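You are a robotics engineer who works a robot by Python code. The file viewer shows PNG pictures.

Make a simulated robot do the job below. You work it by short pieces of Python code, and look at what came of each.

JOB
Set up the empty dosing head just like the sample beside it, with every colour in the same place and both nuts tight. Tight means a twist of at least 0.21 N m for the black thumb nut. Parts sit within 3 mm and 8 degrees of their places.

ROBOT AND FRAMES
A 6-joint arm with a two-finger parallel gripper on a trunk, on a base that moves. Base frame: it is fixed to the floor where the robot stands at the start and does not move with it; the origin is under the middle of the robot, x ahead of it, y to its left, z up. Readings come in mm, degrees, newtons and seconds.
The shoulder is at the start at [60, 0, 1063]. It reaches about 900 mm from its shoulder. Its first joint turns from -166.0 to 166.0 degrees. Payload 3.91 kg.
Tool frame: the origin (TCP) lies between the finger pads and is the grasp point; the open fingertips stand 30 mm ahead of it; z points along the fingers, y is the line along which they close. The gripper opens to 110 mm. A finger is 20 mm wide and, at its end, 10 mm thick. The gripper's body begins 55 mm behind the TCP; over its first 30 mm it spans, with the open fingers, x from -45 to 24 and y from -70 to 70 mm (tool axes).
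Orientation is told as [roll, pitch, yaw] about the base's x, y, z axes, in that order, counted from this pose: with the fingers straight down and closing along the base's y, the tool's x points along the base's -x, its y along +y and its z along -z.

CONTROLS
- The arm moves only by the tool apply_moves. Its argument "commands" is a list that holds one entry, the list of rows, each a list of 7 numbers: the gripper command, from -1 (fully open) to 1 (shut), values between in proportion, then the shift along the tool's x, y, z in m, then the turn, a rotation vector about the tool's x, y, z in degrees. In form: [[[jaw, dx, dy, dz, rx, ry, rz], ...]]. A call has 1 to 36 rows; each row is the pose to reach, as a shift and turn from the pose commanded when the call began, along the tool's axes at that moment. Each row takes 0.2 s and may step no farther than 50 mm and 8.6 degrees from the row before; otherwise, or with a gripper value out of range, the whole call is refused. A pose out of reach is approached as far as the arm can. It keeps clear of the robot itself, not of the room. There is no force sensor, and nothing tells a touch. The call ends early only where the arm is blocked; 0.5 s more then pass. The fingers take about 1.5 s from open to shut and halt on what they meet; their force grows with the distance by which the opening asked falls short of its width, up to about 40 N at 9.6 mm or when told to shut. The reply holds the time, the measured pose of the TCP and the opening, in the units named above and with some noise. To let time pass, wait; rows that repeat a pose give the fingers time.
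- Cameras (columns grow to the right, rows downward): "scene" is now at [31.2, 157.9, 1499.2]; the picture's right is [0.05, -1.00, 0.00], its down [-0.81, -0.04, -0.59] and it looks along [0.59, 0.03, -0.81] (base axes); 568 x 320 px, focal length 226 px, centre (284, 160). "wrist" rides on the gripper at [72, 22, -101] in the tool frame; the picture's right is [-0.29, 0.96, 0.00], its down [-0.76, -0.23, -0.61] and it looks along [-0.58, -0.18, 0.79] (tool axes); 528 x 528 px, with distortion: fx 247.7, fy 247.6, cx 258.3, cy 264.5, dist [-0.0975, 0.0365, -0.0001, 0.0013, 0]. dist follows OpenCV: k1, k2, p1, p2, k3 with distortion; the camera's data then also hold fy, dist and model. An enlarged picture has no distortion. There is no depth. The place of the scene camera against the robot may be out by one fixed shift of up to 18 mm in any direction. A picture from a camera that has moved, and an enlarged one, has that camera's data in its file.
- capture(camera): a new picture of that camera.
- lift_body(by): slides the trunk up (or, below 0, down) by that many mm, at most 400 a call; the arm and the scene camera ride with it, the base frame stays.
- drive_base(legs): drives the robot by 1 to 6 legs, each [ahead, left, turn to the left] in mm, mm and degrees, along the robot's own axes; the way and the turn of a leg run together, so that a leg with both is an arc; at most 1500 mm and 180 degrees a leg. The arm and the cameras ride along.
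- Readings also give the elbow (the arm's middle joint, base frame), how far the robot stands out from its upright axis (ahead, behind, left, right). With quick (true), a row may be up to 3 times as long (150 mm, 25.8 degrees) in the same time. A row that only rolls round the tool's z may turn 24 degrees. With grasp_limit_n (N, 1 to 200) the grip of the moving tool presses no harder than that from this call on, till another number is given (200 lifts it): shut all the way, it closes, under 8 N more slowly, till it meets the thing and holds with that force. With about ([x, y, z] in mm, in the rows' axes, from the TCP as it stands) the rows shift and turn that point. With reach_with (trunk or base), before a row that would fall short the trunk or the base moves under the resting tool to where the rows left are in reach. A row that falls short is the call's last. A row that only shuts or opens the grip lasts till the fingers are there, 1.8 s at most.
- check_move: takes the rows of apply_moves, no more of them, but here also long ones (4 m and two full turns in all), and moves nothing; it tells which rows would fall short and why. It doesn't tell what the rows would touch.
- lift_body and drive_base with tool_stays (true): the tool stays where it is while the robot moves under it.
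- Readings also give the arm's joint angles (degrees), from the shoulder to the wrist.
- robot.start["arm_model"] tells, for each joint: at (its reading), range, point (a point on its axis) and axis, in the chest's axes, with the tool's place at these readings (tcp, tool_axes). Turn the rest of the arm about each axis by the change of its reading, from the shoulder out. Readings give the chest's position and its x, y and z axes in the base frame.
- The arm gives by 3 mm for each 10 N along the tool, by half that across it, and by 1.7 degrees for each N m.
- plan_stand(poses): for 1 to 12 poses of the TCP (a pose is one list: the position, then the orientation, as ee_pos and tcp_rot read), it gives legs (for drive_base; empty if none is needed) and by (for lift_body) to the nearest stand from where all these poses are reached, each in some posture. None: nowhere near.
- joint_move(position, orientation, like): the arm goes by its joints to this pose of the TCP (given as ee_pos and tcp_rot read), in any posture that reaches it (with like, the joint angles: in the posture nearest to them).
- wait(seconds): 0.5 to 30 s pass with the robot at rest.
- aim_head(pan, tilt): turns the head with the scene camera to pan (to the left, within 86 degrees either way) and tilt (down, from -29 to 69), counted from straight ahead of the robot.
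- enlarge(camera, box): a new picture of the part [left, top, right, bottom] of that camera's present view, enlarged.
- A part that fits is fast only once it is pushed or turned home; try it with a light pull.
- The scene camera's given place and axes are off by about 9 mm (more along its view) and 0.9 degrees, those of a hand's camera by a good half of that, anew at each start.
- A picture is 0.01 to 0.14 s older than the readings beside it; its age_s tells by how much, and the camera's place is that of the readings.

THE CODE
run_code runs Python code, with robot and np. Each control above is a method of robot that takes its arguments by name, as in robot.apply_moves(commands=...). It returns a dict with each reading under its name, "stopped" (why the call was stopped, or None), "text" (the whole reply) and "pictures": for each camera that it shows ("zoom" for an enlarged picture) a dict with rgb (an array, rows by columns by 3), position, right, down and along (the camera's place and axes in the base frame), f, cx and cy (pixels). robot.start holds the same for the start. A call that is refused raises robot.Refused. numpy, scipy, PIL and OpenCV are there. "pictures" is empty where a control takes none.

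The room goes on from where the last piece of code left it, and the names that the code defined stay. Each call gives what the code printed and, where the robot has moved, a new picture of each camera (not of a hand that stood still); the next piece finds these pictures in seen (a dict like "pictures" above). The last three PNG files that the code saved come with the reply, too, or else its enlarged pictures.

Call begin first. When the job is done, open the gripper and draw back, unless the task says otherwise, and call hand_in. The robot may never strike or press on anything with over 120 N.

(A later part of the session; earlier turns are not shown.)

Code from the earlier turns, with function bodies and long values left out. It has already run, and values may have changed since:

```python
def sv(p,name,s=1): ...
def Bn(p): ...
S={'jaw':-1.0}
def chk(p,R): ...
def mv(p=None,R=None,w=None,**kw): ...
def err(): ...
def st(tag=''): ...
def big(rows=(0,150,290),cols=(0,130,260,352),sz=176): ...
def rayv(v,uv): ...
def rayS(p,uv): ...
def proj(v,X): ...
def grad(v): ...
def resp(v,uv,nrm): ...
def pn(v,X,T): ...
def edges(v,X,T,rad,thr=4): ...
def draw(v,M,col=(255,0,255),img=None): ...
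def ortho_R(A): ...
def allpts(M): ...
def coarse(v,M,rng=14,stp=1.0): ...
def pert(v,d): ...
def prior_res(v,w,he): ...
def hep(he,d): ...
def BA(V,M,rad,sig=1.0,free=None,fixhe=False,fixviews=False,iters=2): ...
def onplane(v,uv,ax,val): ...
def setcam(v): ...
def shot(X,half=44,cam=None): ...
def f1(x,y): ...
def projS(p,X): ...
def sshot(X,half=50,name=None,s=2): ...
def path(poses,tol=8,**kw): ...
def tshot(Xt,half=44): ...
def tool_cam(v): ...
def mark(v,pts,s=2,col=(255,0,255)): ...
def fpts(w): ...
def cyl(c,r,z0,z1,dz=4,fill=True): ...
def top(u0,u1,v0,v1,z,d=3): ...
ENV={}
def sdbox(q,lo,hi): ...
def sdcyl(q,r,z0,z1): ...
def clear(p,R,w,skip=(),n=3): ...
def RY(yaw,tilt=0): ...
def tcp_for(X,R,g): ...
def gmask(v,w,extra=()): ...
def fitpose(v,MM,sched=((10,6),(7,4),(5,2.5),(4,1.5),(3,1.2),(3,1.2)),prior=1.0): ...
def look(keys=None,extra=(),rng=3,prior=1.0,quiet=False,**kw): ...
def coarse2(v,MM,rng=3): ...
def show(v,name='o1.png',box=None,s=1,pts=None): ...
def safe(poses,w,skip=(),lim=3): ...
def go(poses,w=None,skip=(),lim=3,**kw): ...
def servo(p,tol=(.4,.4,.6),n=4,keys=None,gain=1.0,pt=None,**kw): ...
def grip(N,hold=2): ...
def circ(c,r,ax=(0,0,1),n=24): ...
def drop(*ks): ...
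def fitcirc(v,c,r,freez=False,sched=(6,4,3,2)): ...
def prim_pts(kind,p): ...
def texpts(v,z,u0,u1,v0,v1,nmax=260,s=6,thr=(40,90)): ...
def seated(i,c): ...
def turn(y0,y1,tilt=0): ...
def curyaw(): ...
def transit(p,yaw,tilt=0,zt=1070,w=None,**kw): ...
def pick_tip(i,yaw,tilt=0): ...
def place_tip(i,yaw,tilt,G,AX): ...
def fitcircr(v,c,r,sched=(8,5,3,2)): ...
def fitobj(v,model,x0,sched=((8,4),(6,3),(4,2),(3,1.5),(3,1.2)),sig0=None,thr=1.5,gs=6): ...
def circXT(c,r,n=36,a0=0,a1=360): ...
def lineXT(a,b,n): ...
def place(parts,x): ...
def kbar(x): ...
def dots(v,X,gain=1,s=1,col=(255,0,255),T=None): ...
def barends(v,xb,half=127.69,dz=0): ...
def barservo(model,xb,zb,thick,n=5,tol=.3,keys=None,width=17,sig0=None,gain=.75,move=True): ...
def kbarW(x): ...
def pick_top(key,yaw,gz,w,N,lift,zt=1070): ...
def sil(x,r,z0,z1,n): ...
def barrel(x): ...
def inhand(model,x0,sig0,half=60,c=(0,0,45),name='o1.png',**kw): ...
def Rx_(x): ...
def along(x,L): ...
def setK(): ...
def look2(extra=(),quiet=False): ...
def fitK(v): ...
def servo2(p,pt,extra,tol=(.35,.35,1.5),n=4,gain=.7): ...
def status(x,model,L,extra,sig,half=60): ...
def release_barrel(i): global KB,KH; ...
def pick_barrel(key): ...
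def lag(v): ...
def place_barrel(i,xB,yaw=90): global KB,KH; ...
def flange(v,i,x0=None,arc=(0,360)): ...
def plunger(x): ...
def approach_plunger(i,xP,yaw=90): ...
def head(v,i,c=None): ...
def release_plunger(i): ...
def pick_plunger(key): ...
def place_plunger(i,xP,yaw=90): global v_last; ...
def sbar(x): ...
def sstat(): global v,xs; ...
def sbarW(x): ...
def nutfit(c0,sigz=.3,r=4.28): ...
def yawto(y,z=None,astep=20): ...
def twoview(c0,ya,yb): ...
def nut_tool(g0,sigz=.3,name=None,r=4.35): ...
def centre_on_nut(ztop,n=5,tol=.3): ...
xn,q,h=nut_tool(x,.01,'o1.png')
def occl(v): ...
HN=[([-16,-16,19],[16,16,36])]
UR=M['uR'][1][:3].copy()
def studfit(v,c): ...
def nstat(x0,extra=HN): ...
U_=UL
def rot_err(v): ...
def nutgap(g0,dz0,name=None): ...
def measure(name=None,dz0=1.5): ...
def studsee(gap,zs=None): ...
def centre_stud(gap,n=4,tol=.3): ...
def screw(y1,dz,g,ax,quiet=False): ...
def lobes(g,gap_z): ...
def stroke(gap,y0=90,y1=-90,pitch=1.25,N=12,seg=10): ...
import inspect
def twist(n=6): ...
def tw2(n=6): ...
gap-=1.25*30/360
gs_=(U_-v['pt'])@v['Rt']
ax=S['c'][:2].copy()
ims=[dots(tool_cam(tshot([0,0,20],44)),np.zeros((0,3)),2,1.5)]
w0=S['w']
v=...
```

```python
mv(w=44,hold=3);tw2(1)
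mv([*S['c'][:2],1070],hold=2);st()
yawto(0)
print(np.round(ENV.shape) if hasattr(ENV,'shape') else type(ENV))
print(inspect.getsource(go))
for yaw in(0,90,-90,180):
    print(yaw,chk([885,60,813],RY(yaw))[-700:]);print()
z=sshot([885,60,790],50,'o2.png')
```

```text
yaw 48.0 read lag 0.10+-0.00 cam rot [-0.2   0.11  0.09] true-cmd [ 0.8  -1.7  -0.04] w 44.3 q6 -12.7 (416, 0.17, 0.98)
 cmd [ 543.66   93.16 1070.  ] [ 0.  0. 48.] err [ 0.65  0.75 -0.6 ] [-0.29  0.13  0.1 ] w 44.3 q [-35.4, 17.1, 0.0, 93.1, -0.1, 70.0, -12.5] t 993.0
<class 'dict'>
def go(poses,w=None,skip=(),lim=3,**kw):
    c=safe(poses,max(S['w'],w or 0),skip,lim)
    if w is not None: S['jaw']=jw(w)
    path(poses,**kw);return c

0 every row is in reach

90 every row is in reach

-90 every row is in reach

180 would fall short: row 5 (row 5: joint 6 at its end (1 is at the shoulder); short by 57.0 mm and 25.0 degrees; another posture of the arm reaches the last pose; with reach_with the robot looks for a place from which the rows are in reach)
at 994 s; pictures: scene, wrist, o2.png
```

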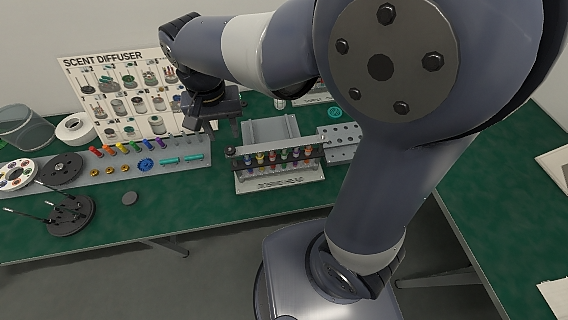

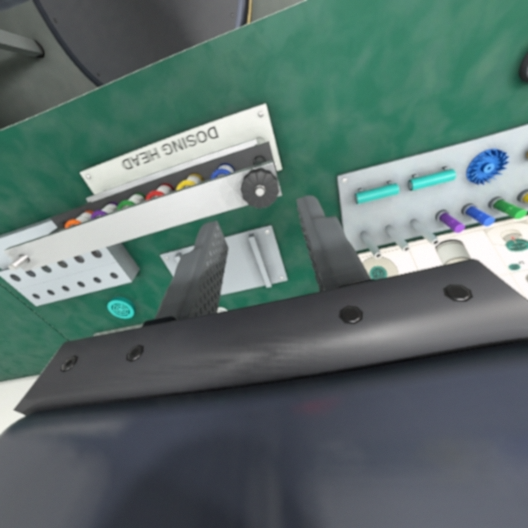

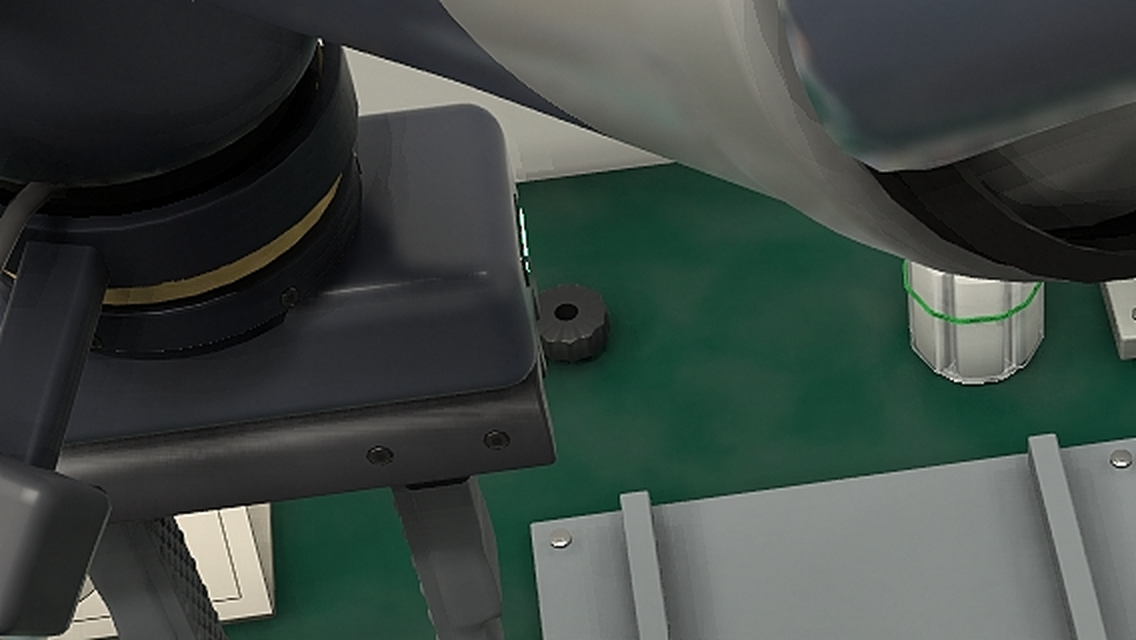

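```python
for k,v_ in ENV.items(): 
    a=np.asarray(v_);print(k,a.shape,a.min(0).round(0),a.max(0).round(0))
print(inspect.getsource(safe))
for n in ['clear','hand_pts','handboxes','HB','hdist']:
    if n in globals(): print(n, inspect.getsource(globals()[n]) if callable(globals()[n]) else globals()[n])
```

```text
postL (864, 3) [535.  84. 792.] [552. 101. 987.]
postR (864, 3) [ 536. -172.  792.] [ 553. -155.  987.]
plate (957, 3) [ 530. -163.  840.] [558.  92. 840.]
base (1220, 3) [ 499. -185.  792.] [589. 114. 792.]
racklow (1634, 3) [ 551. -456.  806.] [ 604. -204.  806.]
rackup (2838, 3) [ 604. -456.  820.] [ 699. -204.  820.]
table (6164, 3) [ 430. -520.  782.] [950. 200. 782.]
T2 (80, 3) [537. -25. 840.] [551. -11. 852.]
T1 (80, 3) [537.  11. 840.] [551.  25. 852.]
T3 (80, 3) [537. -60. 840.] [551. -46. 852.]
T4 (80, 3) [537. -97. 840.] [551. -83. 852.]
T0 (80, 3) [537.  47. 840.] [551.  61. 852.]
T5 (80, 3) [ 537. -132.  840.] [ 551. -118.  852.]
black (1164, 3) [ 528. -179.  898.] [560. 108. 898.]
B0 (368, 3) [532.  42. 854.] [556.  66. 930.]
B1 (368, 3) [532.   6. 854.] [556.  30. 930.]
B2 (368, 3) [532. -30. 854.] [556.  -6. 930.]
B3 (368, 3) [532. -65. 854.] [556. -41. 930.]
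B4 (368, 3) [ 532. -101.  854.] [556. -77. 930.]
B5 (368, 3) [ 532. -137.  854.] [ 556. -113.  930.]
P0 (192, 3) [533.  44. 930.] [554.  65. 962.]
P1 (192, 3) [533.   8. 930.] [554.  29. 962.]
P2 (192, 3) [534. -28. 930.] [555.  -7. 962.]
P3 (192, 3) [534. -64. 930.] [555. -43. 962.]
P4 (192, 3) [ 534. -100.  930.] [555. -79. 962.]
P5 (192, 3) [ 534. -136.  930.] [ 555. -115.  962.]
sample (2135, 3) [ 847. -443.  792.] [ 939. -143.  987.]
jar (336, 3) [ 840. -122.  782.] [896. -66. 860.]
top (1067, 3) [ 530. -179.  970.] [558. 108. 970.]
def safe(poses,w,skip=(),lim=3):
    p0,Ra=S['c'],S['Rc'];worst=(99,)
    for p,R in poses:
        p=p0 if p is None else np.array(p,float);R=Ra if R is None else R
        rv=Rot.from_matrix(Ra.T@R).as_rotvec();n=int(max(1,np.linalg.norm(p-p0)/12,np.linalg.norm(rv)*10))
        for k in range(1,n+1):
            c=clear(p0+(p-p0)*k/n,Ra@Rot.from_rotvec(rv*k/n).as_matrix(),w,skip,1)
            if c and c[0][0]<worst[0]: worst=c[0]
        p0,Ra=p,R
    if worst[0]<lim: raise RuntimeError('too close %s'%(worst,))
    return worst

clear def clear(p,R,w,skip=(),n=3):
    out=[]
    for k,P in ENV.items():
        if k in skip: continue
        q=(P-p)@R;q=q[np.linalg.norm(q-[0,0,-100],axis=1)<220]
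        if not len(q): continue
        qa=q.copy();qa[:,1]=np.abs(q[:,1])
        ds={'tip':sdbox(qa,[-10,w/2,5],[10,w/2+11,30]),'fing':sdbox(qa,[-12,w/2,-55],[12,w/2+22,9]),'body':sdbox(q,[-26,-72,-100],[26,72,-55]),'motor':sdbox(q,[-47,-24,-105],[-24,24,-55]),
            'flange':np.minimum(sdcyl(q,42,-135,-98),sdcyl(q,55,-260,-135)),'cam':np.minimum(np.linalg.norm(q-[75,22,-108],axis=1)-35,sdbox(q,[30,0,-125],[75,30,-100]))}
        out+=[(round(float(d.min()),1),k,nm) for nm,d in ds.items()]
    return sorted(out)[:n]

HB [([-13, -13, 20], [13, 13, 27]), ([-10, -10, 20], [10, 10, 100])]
at 994 s; pictures: none, as the robot has not moved
```

```python
ENV['nutL']=np.vstack([circ([543.8,92.16,z_],14) for z_ in(972,978,984)])
print(transit([760,20,1070],90,0,zt=1075,w=46));S['yaw']=90;st()
va=setcam(big());sv(va['img'],'o1.png',1)
print(va['img'].shape,va['f'])
```

```text
(59.5, 'postL', 'tip')
 cmd [ 760.   20. 1070.] [ 0.  0. 90.] err [-0.12  0.68  0.5 ] [-0.2  0.1 -0. ] w 46.4 q [-15.7, 41.6, 0.0, 56.9, -0.2, 81.5, -73.9] t 997.4
(1250, 1800, 3) 800.0
at 997 s; pictures: scene, wrist, o1.png
```

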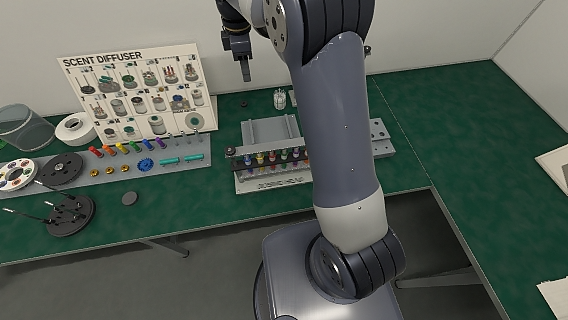

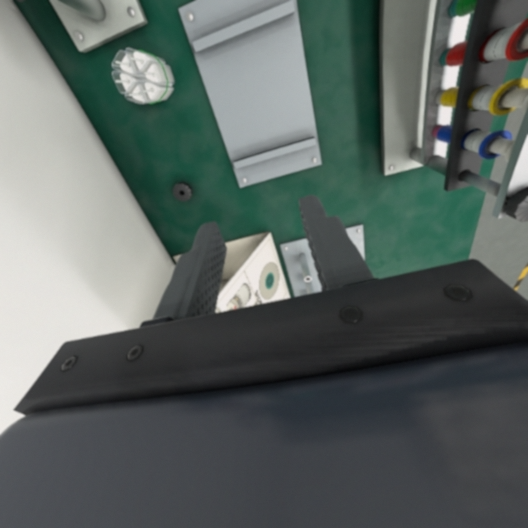

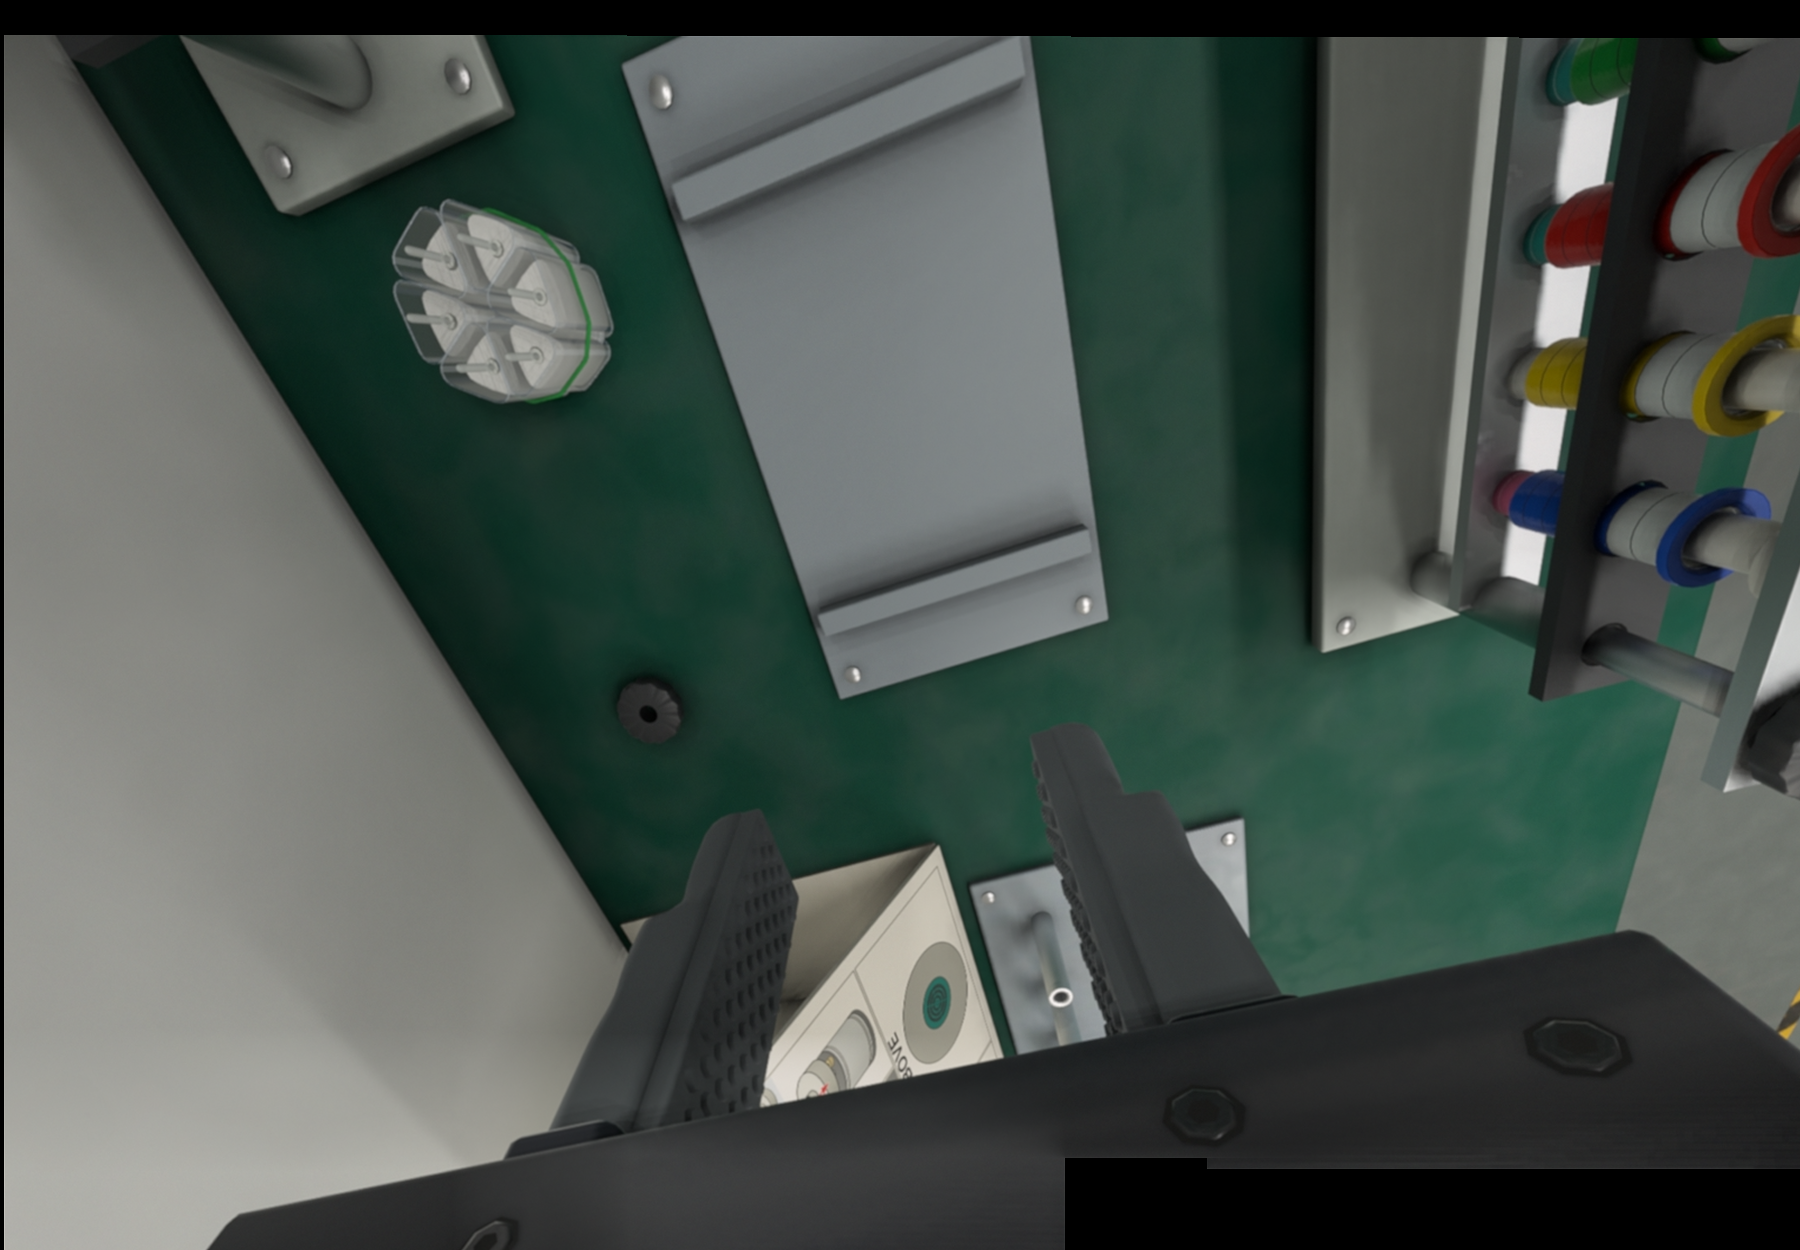

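```python
def onz(v,q,z):
    C,d=rayv(v,np.array(q,float));return (C+d*(z-C[2])/d[2]).round(1)
print('nut',onz(va,(648,713),793.3))
for nm,q in dict(wall1=(100,95),wall2=(330,480),wall3=(610,930),posterF=(938,846),posterB=(621,925),posterF2=(1003,1058),sampleC=(290,215),jar=(612,330)).items(): print(nm,onz(va,q,780))
```

```text
nut [897.3  54.3 793.3]
wall1 [ 982.1 -186.5  780. ]
wall2 [985.2 -70.4 780. ]
wall3 [985.2 171.1 780. ]
posterF [783.8 170.3 780. ]
posterB [977.2 169.6 780. ]
posterF2 [782.7 339.4 780. ]
sampleC [ 942.1 -143.8  780. ]
jar [847.  -82.1 780. ]
at 997 s; pictures: none, as the robot has not moved
```

```python
g=np.meshgrid(np.arange(-200,300,10),np.arange(780,1400,10));ENV['wall']=np.c_[np.full(g[0].size,984.),g[0].ravel(),g[1].ravel()]
g=np.meshgrid(np.arange(780,985,8),np.arange(780,1100,8));ENV['poster']=np.c_[g[0].ravel(),np.full(g[0].size,168.),g[1].ravel()]
ENV['poster']=ENV['poster'][ENV['poster'][:,2]-780<(ENV['poster'][:,0]-770)*4]
print(clear(np.array([897,54,813.]),RY(0),46,n=6))
print(go([([790,40,1040],RY(45)),([820,50,930],RY(0))],hold=2));S['yaw']=0;st()
am=robot.start['arm_model'];print(am)
r=robot.aim_head(pan=5,tilt=42)
z=sshot([820,50,1100],110,'o1.png',2)
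```

```text
[(1.0, 'table', 'tip'), (22.0, 'table', 'fing'), (32.1, 'wall', 'flange'), (40.0, 'wall', 'motor'), (42.0, 'poster', 'body'), (48.3, 'jar', 'body')]
(45.1, 'poster', 'body')
 cmd [820.  50. 930.] [0. 0. 0.] err [ 0.67 -0.19 -2.2 ] [-0.2 -0.1 -0.4] w 46.4 q [-16.7, 61.0, 0.0, 47.1, -0.1, 71.9, 17.3] t 1000.3
{'at': [41.86, -1.24, 0.0, 91.4, -0.01, 89.84, -41.86], 'range': [[-164.0, 164.0], [-84.0, 118.0], [0.0, 0.0], [2.0, 152.0], [-164.0, 164.0], [-115.0, 115.0], [-172.0, 172.0]], 'point': [[60.0, -0.2, -165.5], [60.0, -0.2, 0.2], [58.2, 1.3, 109.3], [31.8, 25.0, 363.4], [111.8, -46.7, 333.1], [282.0, -199.2, 332.5], [282.0, -199.2, 262.5]], 'axis': [[0.0, 0.0002, -1.0], [0.6673, 0.7447, 0.0001], [0.0, 0.0, 0.0], [0.6673, 0.7447, 0.0001], [0.7447, -0.6673, -0.0029], [0.6673, 0.7447, 0.0001], [0.0, 0.0001, -1.0]], 'slides': [False, False, False, False, False, False, False], 'tcp': [282.0, -199.2, 127.5], 'tool_axes': [[-1.0, 0.0, 0.0], [0.0, 1.0, 0.0001], [0.0, 0.0001, -1.0]]}
at 1002 s; pictures: scene, wrist, o1.png
```

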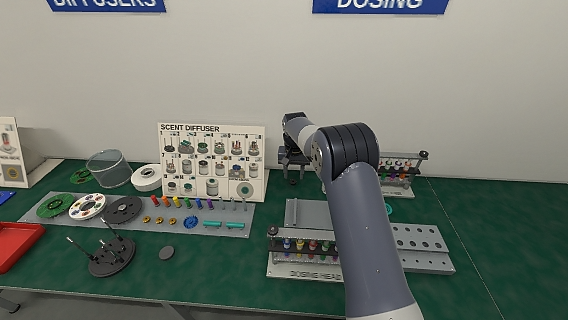

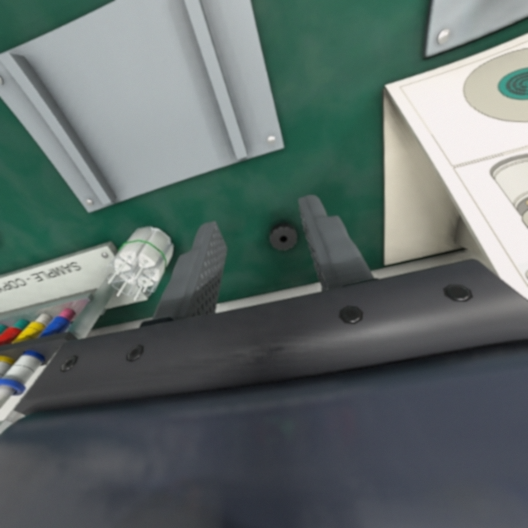

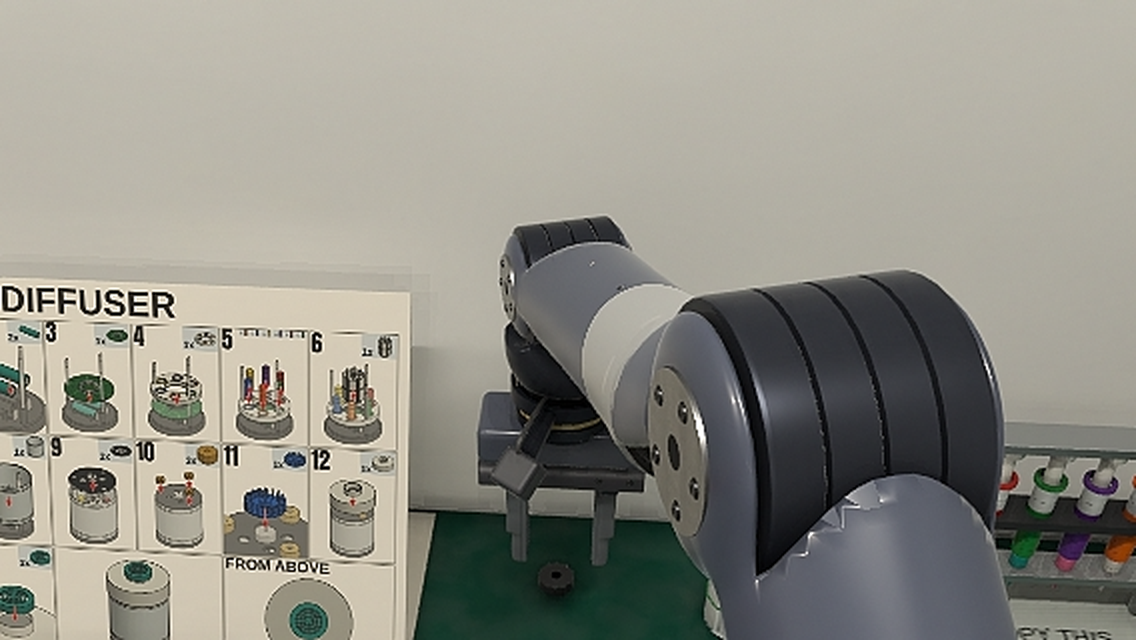

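```python
print(chk([897,54,812],RY(0)))
x,q,h=nutfit(np.array([897.3,54.3,793.3]),sigz=.01);print(x,q)
print(go([([870,52,890],RY(0)),([896,54,845],RY(0))],hold=3));st();print(Bn(S['r']['elbow']) if 'elbow' in S['r'] else '')
x,q,h=nutfit(np.array([x[0],x[1],793.3]),sigz=.01);print(x,q)
sv(dots(h,circ(x,4.3),2,1.5),'o1.png')
for y in(-40,40): print(y,clear(S['c'],RY(y),46))
```

```text
every row is in reach
[897.243  54.71  793.3  ] (48, 0.13, 1.0)
(33.0, 'table', 'tip')
 cmd [896.  54. 845.] [0. 0. 0.] err [ 0.53 -0.61 -1.6 ] [-0.2  0.  -0.3] w 46.4 q [-15.2, 84.5, 0.0, 13.7, -0.1, 81.8, 15.7] t 1003.0
[ 577.132  -32.632 1127.7  ]
[896.746  53.822 793.3  ] (41, 0.73, 0.76)
-40 [(14.0, 'poster', 'cam'), (21.9, 'wall', 'body'), (33.0, 'table', 'tip')]
40 [(22.3, 'wall', 'body'), (33.0, 'table', 'tip'), (33.1, 'wall', 'flange')]
at 1003 s; pictures: scene, wrist, o1.png
```

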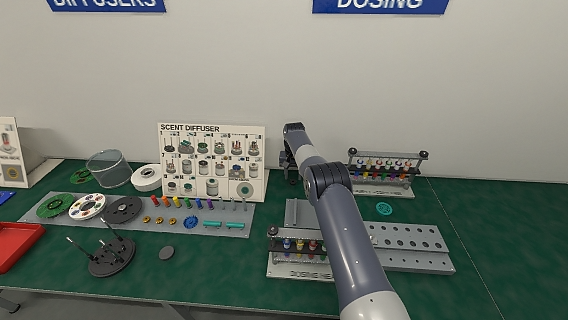

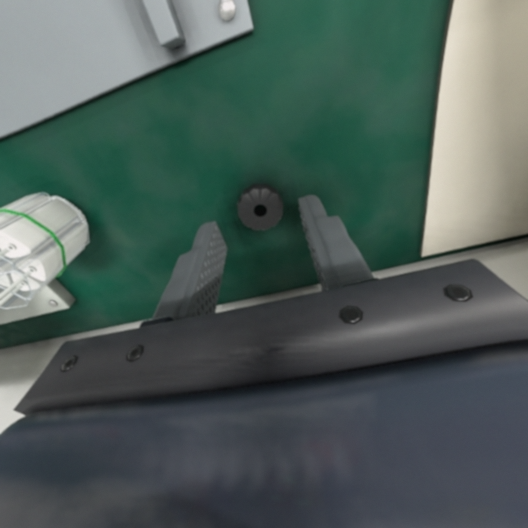

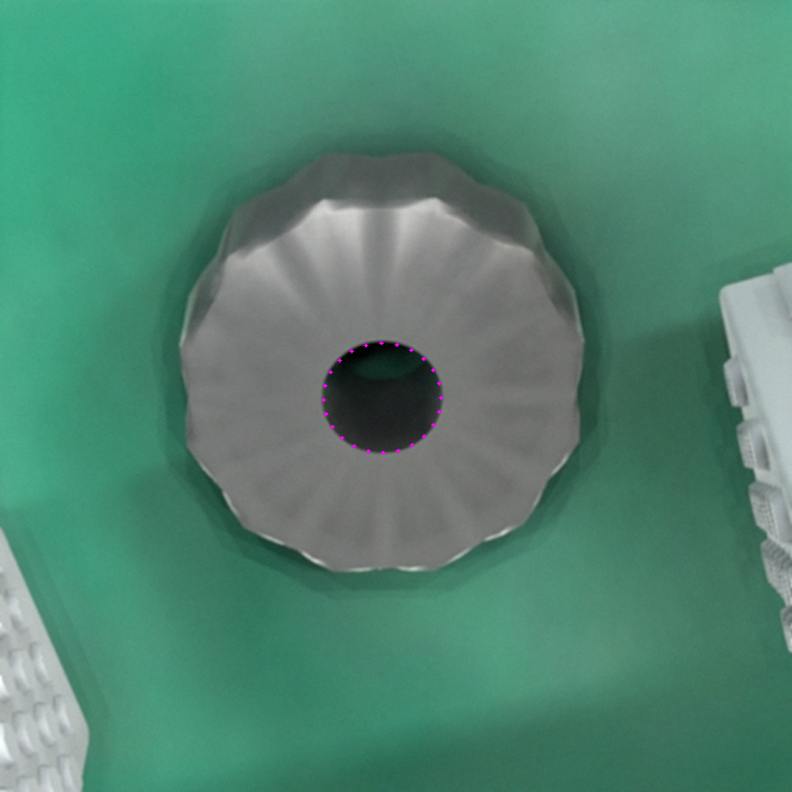

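```python
print(clear(np.array([896.7,53.8,814.5]),RY(-10),46,n=4))
mv([896.6,53.9,826],RY(-10),hold=3);S['yaw']=-10;st()
x,q,h=nut_tool(np.array([0,0,S['p'][2]-793.3]),.01);print(x,q)
mv([*S['c'][:2],815],hold=3);st()
x,q,h=nut_tool(np.array([0,0,S['p'][2]-793.3]),.01,'o1.png');print(x,q)
```

```text
[(2.5, 'table', 'tip'), (23.5, 'table', 'fing'), (32.4, 'wall', 'flange'), (36.9, 'wall', 'motor')]
 cmd [896.6  53.9 826. ] [  0.   0. -10.] err [ 0.26 -0.21 -1.1 ] [-0.28  0.15 -0.1 ] w 46.4 q [-15.3, 86.9, 0.0, 11.8, -0.2, 81.4, 25.6] t 1004.1
[ 0.801 -0.498 31.6  ] (44, 0.21, 1.0)
 cmd [896.6  53.9 815. ] [  0.   0. -10.] err [ 2.11 -0.7   0.3 ] [-0.28  0.15 -0.1 ] w 46.4 q [-15.2, 88.1, 0.0, 11.3, -0.2, 80.8, 25.5] t 1005.0
[ 0.566 -0.402 22.   ] (46, 0.16, 1.0)
at 1005 s; pictures: scene, wrist, o1.png
```

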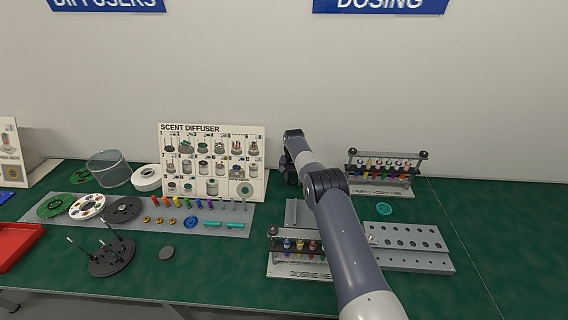

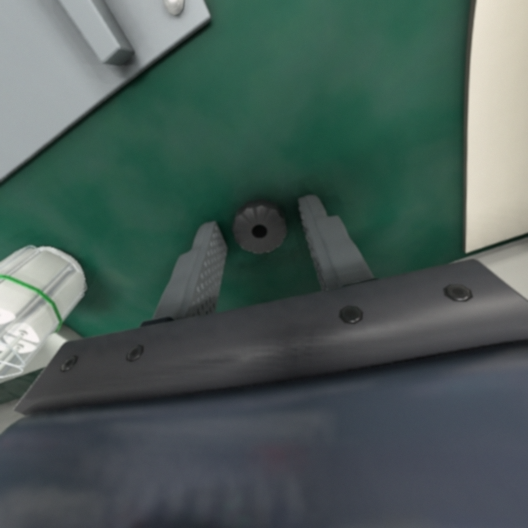

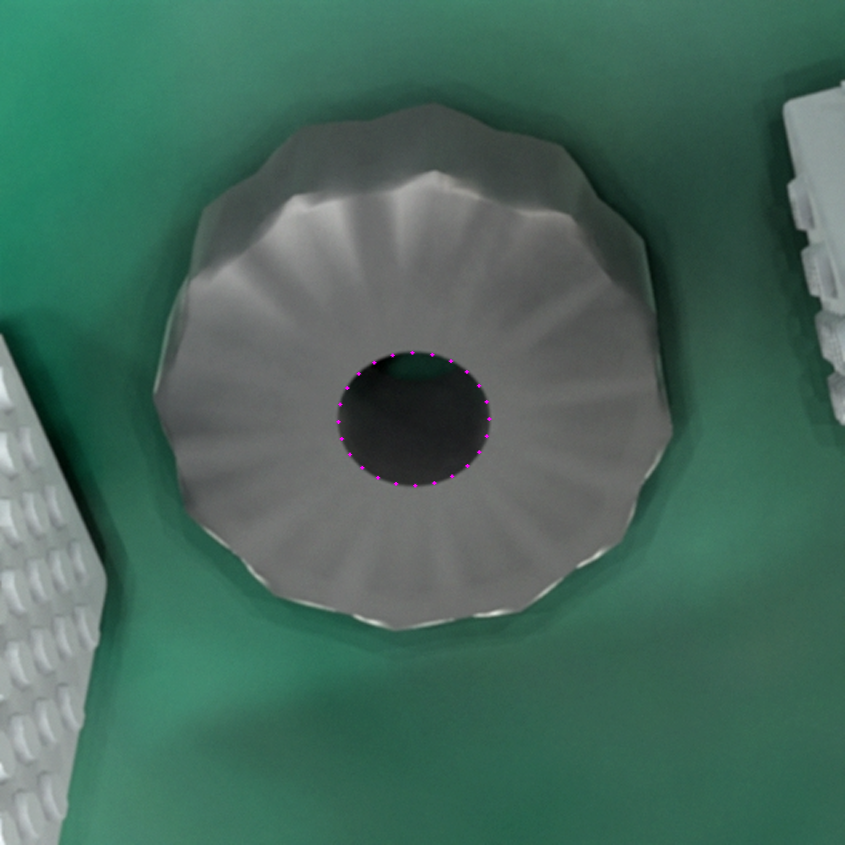

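```python
mv(S['c']+S['Rc']@[.6,-.2,1.2],hold=3);st()
x,q,h=nut_tool(np.array([0,0,20.3]),.01);print(x,q)
print(np.round(xn,2))
grip(30,hold=4)
x,q,h=nut_tool(np.array([0,0,20.3]),.01);print(x,q)
mv([S['c'][0]-8,S['c'][1],845],hold=2,step=8);st()
xa,q,h=nut_tool(np.array([0,0,20.3]),.01,'o1.png');print(xa,q)
```

```text
cmd [895.97  53.81 813.8 ] [  0.   0. -10.] err [ 0.36  0.19 -0.  ] [-0.28  0.15 -0.1 ] w 46.4 q [-15.2, 87.7, 0.0, 12.3, -0.2, 80.1, 25.5] t 1005.9
[-0.151  0.664 20.3  ] (48, 0.05, 1.0)
[-0.37 -0.07 20.2 ]
grip cmd [895.97  53.81 813.8 ] [  0.   0. -10.] err [ 0.32  0.63 -0.  ] [-0.02 -0.1   0.  ] w 28.4 q [-15.2, 87.2, 0.0, 13.2, 0.0, 79.3, 25.4] t 1007.7
[-0.307 -0.024 20.3  ] (48, 0.13, 1.0)
 cmd [887.97  53.81 845.  ] [  0.   0. -10.] err [ 1.41 -0.37  0.1 ] [-0.02 -0.1   0.  ] w 28.4 q [-15.3, 81.7, 0.0, 19.4, 0.0, 78.7, 25.5] t 1009.2
[-0.302 -0.024 20.3  ] (48, 0.15, 1.0)
at 1009 s; pictures: scene, wrist, o1.png
```

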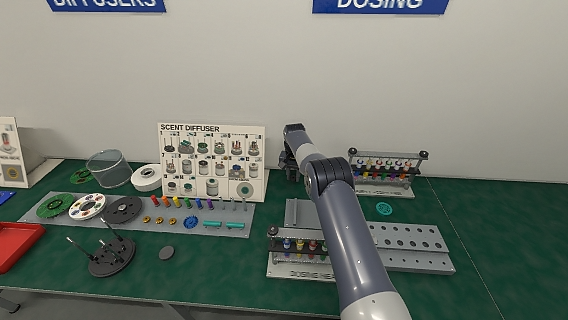

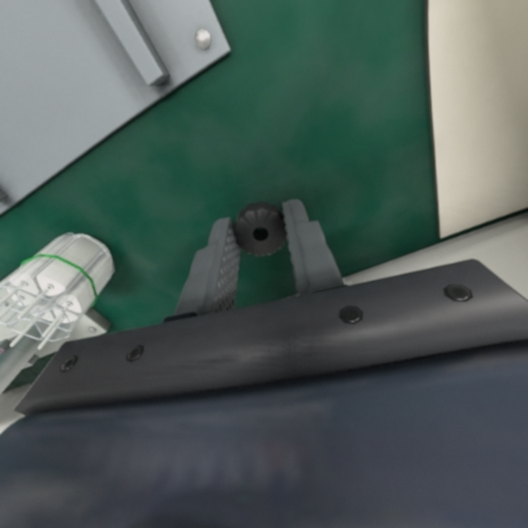

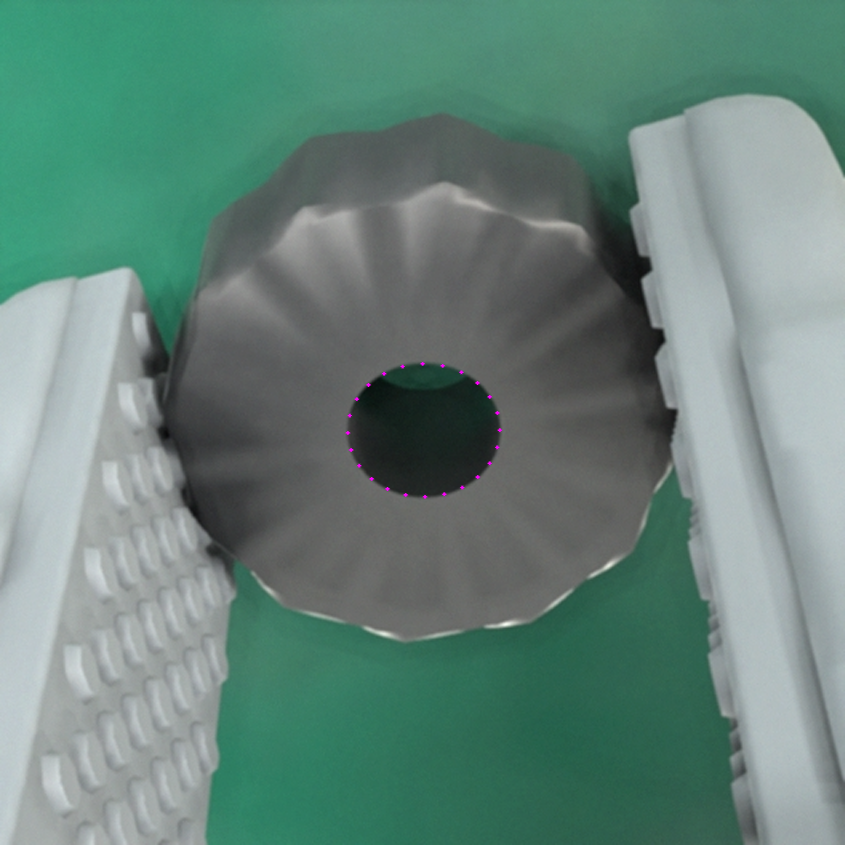

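```python
xn=xa.copy();U_=UR
print(go([([820,50,930],RY(0)),([770,20,1060],RY(0))],hold=1));S['yaw']=0
print(transit([U_[0],U_[1],1050],90,0,zt=1075));S['yaw']=90;st()
r=robot.aim_head(pan=-10,tilt=60)
x,q,h=nut_tool(xn,.01);print(x,q)
v=servo2(U_+[0,0,4],xn+[0,0,14],HN,tol=(.3,.3,1.5),gain=.65,n=0) if False else look2(HN)
print((U_-v['pt'])@v['Rt'])
hh=tool_cam(tshot([0,0,50],70));sv(dots(hh,circ((U_-v['pt'])@v['Rt'],3.0),1.5,1.6),'o1.png')
```

```text
(39.5, 'poster', 'body')
(34.5, 'postR', 'tip')
 cmd [ 544.42 -163.17 1050.  ] [ 0.  0. 90.] err [ 1.16 -1.71 -0.6 ] [-0.  -0.1  0. ] w 28.4 q [6.4, 8.4, 0.0, 107.1, -0.1, 64.4, -96.0] t 1015.2
[-0.268 -0.027 20.3  ] (48, 0.3, 0.94)
look2: true-cmd [ 0.45 -0.34  0.18] [-0.03 -0.09 -0.15] read-cmd [ 1.16 -1.71 -0.6 ] fit (285, 0.17, 0.98)
[-0.37   0.55  63.684]
at 1016 s; pictures: scene, wrist, o1.png
```

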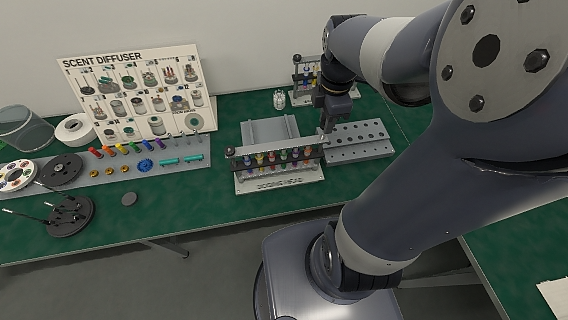

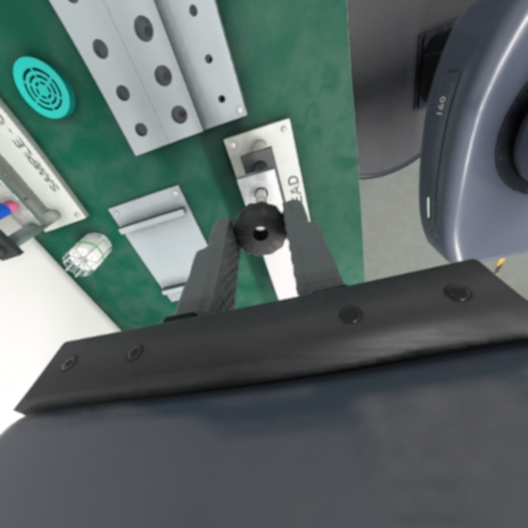

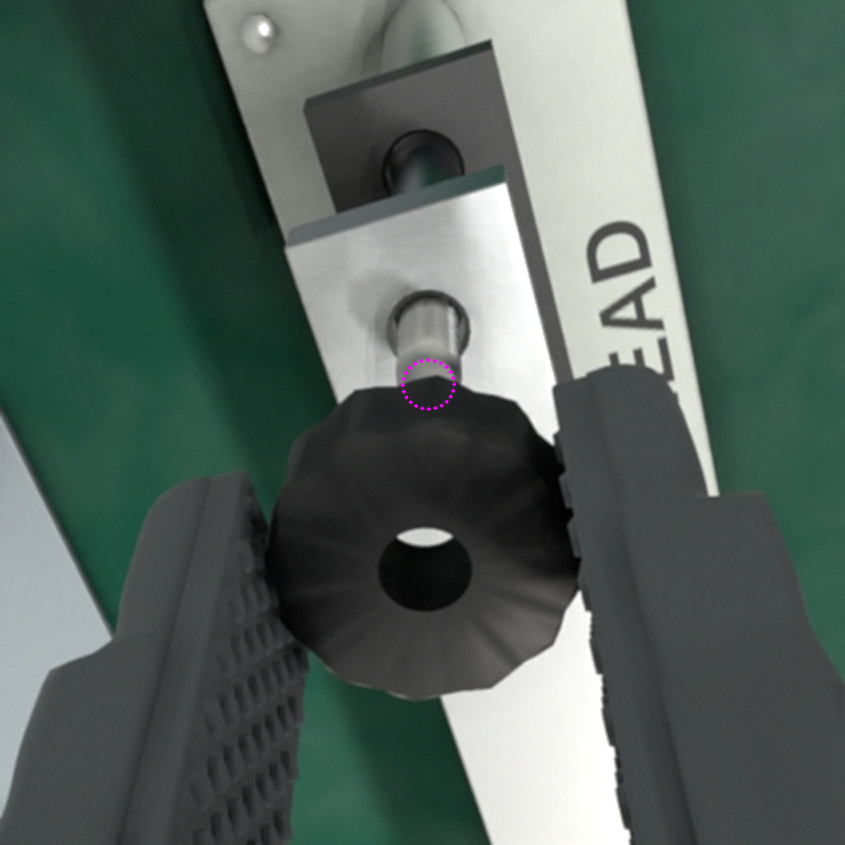

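```python
mv([S['c'][0]-.3,S['c'][1]+.2,1025],hold=2)
v=servo2(U_+[0,0,4],xn+[0,0,14],HN,tol=(.3,.3,1.5),gain=.65)
v,x,P=nstat(xn);l0=lag(v)
for i in range(14):
    e=np.r_[U_[:2]-P[:2],0];e*=(np.abs(e)>.3)*.5*(S['c'][2]>1017)
    mv(S['c']+e+[0,0,-1.5],hold=2)
    v,x,P=nstat(xn)
    if lag(v)>max(.9,l0+1.0) or S['c'][2]<1008: break
st()
sv(dots(tool_cam(tshot([0,0,20],44)),np.zeros((0,3)),2,1.5),'o1.png')
```

```text
servo2 e [-0.57 -0.11  0.3 ] true-cmd [ 0.8  -0.36 -0.5 ] (249, 0.21, 0.98) bar [ 0.49  0.   -0.01  0.03] (13, 0.27, 1.0)
 servo2 e [-0.44 -0.14  0.05] true-cmd [ 1.03 -0.33 -0.25] (248, 0.18, 0.98) bar [ 0.47  0.   -0.01  0.03] (13, 0.23, 1.0)
 servo2 e [0.32 0.25 0.24] true-cmd [ 0.56 -0.71 -0.44] (249, 0.19, 0.98) bar [ 0.48  0.   -0.01  0.03] (13, 0.25, 1.0)
 servo2 e [ 0.03 -0.1   0.52] true-cmd [ 0.65 -0.52 -0.73] (247, 0.2, 0.98) bar [ 0.5   0.   -0.01  0.03] (13, 0.23, 1.0)
 nut top [  -0.05    0.09 1003.97] true-cmd [ 0.65 -0.52 -0.73] read [ 1.55 -1.61 -0.5 ] in tool [-0.27 -0.03 20.3 ] (48, 0.33, 0.9) (247, 0.2, 0.98) w 28.4
 nut top [   0.25    0.41 1002.6 ] true-cmd [ 0.94 -0.21 -0.6 ] read [ 1.69 -1.24  0.9 ] in tool [-0.27 -0.03 20.3 ] (48, 0.32, 0.9) (245, 0.21, 0.98) w 28.4
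 nut top [  -0.47    0.23 1001.99] true-cmd [ 0.23 -0.2   0.29] read [ 1.06 -0.15  0.5 ] in tool [-0.28 -0.03 20.3 ] (48, 0.31, 0.9) (245, 0.2, 0.98) w 28.4
 nut top [  -0.06    0.1  1000.33] true-cmd [ 0.4  -0.32  0.13] read [-0.37 -0.77  0.4 ] in tool [-0.27 -0.03 20.3 ] (48, 0.33, 0.9) (246, 0.18, 0.98) w 28.4
 nut top [ -0.31  -0.12 998.23] true-cmd [ 0.13 -0.56 -0.47] read [ 0.11 -1.48 -1.1 ] in tool [-0.3  -0.05 20.3 ] (48, 0.16, 0.94) (245, 0.19, 0.99) w 28.4
 nut top [ -0.23  -0.17 996.94] true-cmd [ 0.05 -0.62 -0.26] read [-0.33 -1.38 -0.7 ] in tool [-0.3  -0.05 20.3 ] (48, 0.15, 0.96) (244, 0.2, 0.98) w 28.4
 nut top [  0.17   0.05 994.87] true-cmd [ 0.47 -0.38 -0.83] read [ 1.24 -0.37 -0.1 ] in tool [-0.3  -0.04 20.3 ] (48, 0.17, 0.98) (244, 0.2, 0.98) w 28.4
 nut top [  0.39   0.42 993.43] true-cmd [ 0.69 -0.02 -0.77] read [ 0.9  -0.13 -0.2 ] in tool [-0.29 -0.04 20.3 ] (48, 0.23, 0.92) (245, 0.2, 0.99) w 28.4
 nut top [  0.38  -0.05 992.07] true-cmd [ 0.69 -0.46 -0.63] read [-1.17 -1.05 -0.1 ] in tool [-0.28 -0.03 20.3 ] (48, 0.32, 0.98) (241, 0.2, 0.99) w 28.4
 nut top [ -0.31   0.34 990.74] true-cmd [ 0.02 -0.08 -0.46] read [-0.17  0.71 -1.  ] in tool [-0.27 -0.03 20.3 ] (48, 0.55, 0.85) (236, 0.2, 0.99) w 28.4
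 nut top [  0.07  -0.01 988.53] true-cmd [ 0.46 -0.11 -1.17] read [-0.21  0.61 -1.5 ] in tool [ 0.03  0.03 20.3 ] (48, 0.3, 0.79) (230, 0.2, 0.98) w 28.7
 nut top [ -0.01  -0.05 988.31] true-cmd [ 0.37 -0.15  0.11] read [-0.21  0.61 -0.  ] in tool [ 0.03  0.03 20.3 ] (48, 0.25, 0.79) (230, 0.19, 0.98) w 28.7
 nut top [ -0.06  -0.07 988.11] true-cmd [ 0.31 -0.18  1.41] read [-0.21  0.61  1.4 ] in tool [ 0.03  0.04 20.3 ] (47, 0.31, 0.77) (228, 0.18, 0.97) w 28.7
 cmd [ 544.06 -163.01 1007.  ] [ 0.  0. 90.] err [-0.21  0.61  1.4 ] [0. 0. 0.] w 28.7 q [6.2, 12.6, 0.0, 111.0, -0.2, 56.3, -95.7] t 1027.5
at 1028 s; pictures: scene, wrist, o1.png
```

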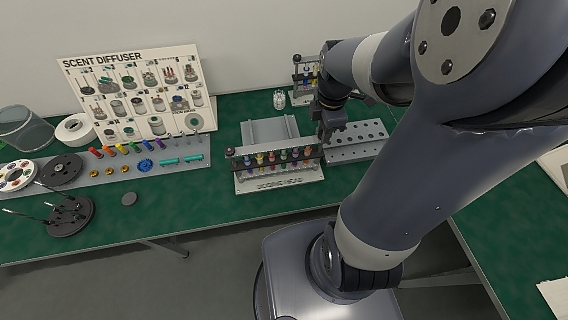

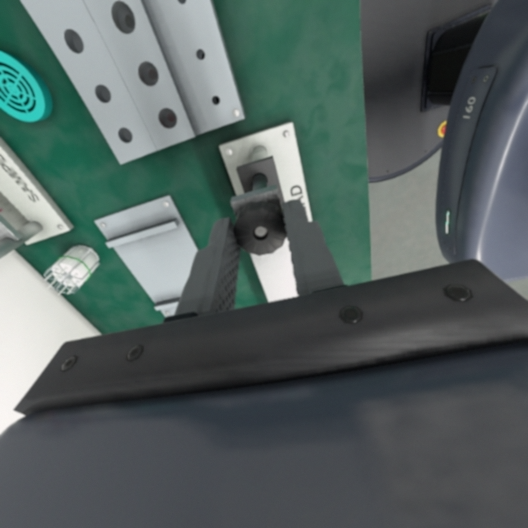

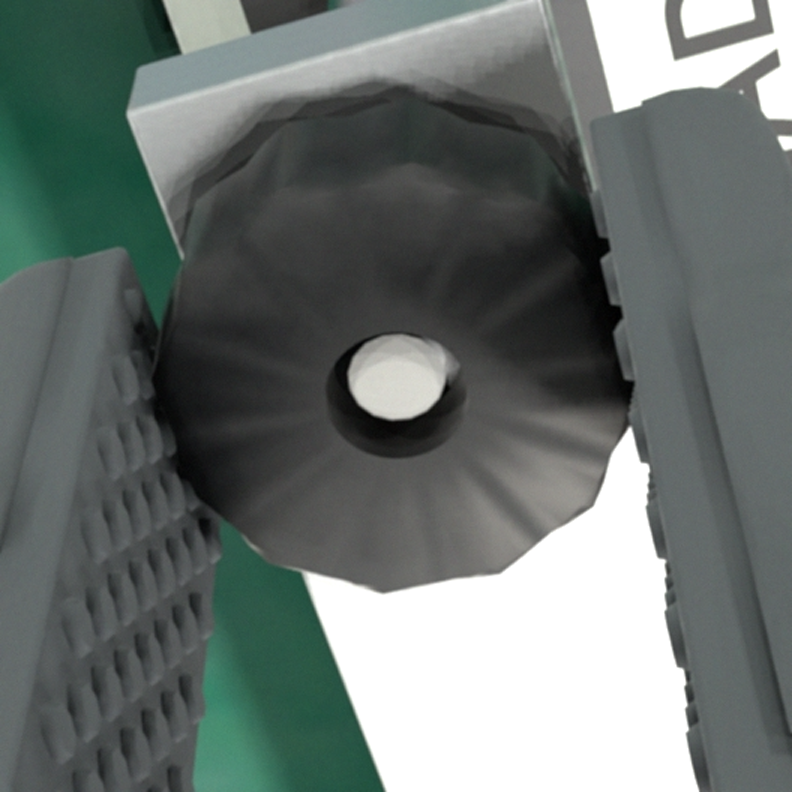

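```python
v=look2(HN,True);gs_=(U_-v['pt'])@v['Rt'];g_,xs_,q,q2,im=nutgap(gs_-[0,0,2.3],2.3);print('gap',g_,xs_,q,q2)
ax=S['c'][:2].copy()
for y in(30,-30,-90,-150):
    screw(y,-.1,[0,0],ax)
    v=look2(HN,True);print(rot_err(v),(v['pt']-S['c']).round(2),v['fit'])
    if err()[1][2]>.7: break
gs_=(U_-v['pt'])@v['Rt'];g_,xs_,q,q2,im2=nutgap(gs_-[0,0,1.6],1.6);print('gap',g_,xs_,q,q2)
sv(dots(tool_cam(tshot([0,0,20],44)),np.zeros((0,3)),2,1.5),'o1.png')
```

```text
gap 2.3198888261843997 [0.427 0.155] (40, 0.14, 0.75) (40, 0.21, 0.95)
yaw 30 cmd z 1006.90 read [-0.27  0.74  1.3 ] [-0.22 -0.01  0.  ] w 28.7 q6 -36.1
[-0.08 -0.2   0.15] [ 0.23 -0.01  1.37] (623, 0.2, 0.96)
yaw -30 cmd z 1006.80 read [-0.17  0.71  1.2 ] [-0.09  0.05 -0.  ] w 28.6 q6 24.1
[-0.03 -0.06 -0.05] [ 0.53 -0.48  1.08] (359, 0.14, 0.98)
yaw -90 cmd z 1006.70 read [-0.79 -1.74  1.3 ] [ 0.1 -0.1  0.3] w 28.6 q6 83.4
[-0.04 -0.09  0.19] [ 0.41 -0.06  1.24] (121, 0.27, 0.97)
yaw -150 cmd z 1006.60 read [-0.88 -1.7   1.2 ] [-0.16 -0.32 -0.  ] w 28.6 q6 144.0
[-0.13 -0.12  0.02] [ 0.1  -0.49  1.61] (316, 0.48, 0.85)
gap 0.9963668930866127 [0.288 0.059] (40, 1.13, 0.45) (40, 0.14, 0.93)
at 1037 s; pictures: scene, wrist, o1.png
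```

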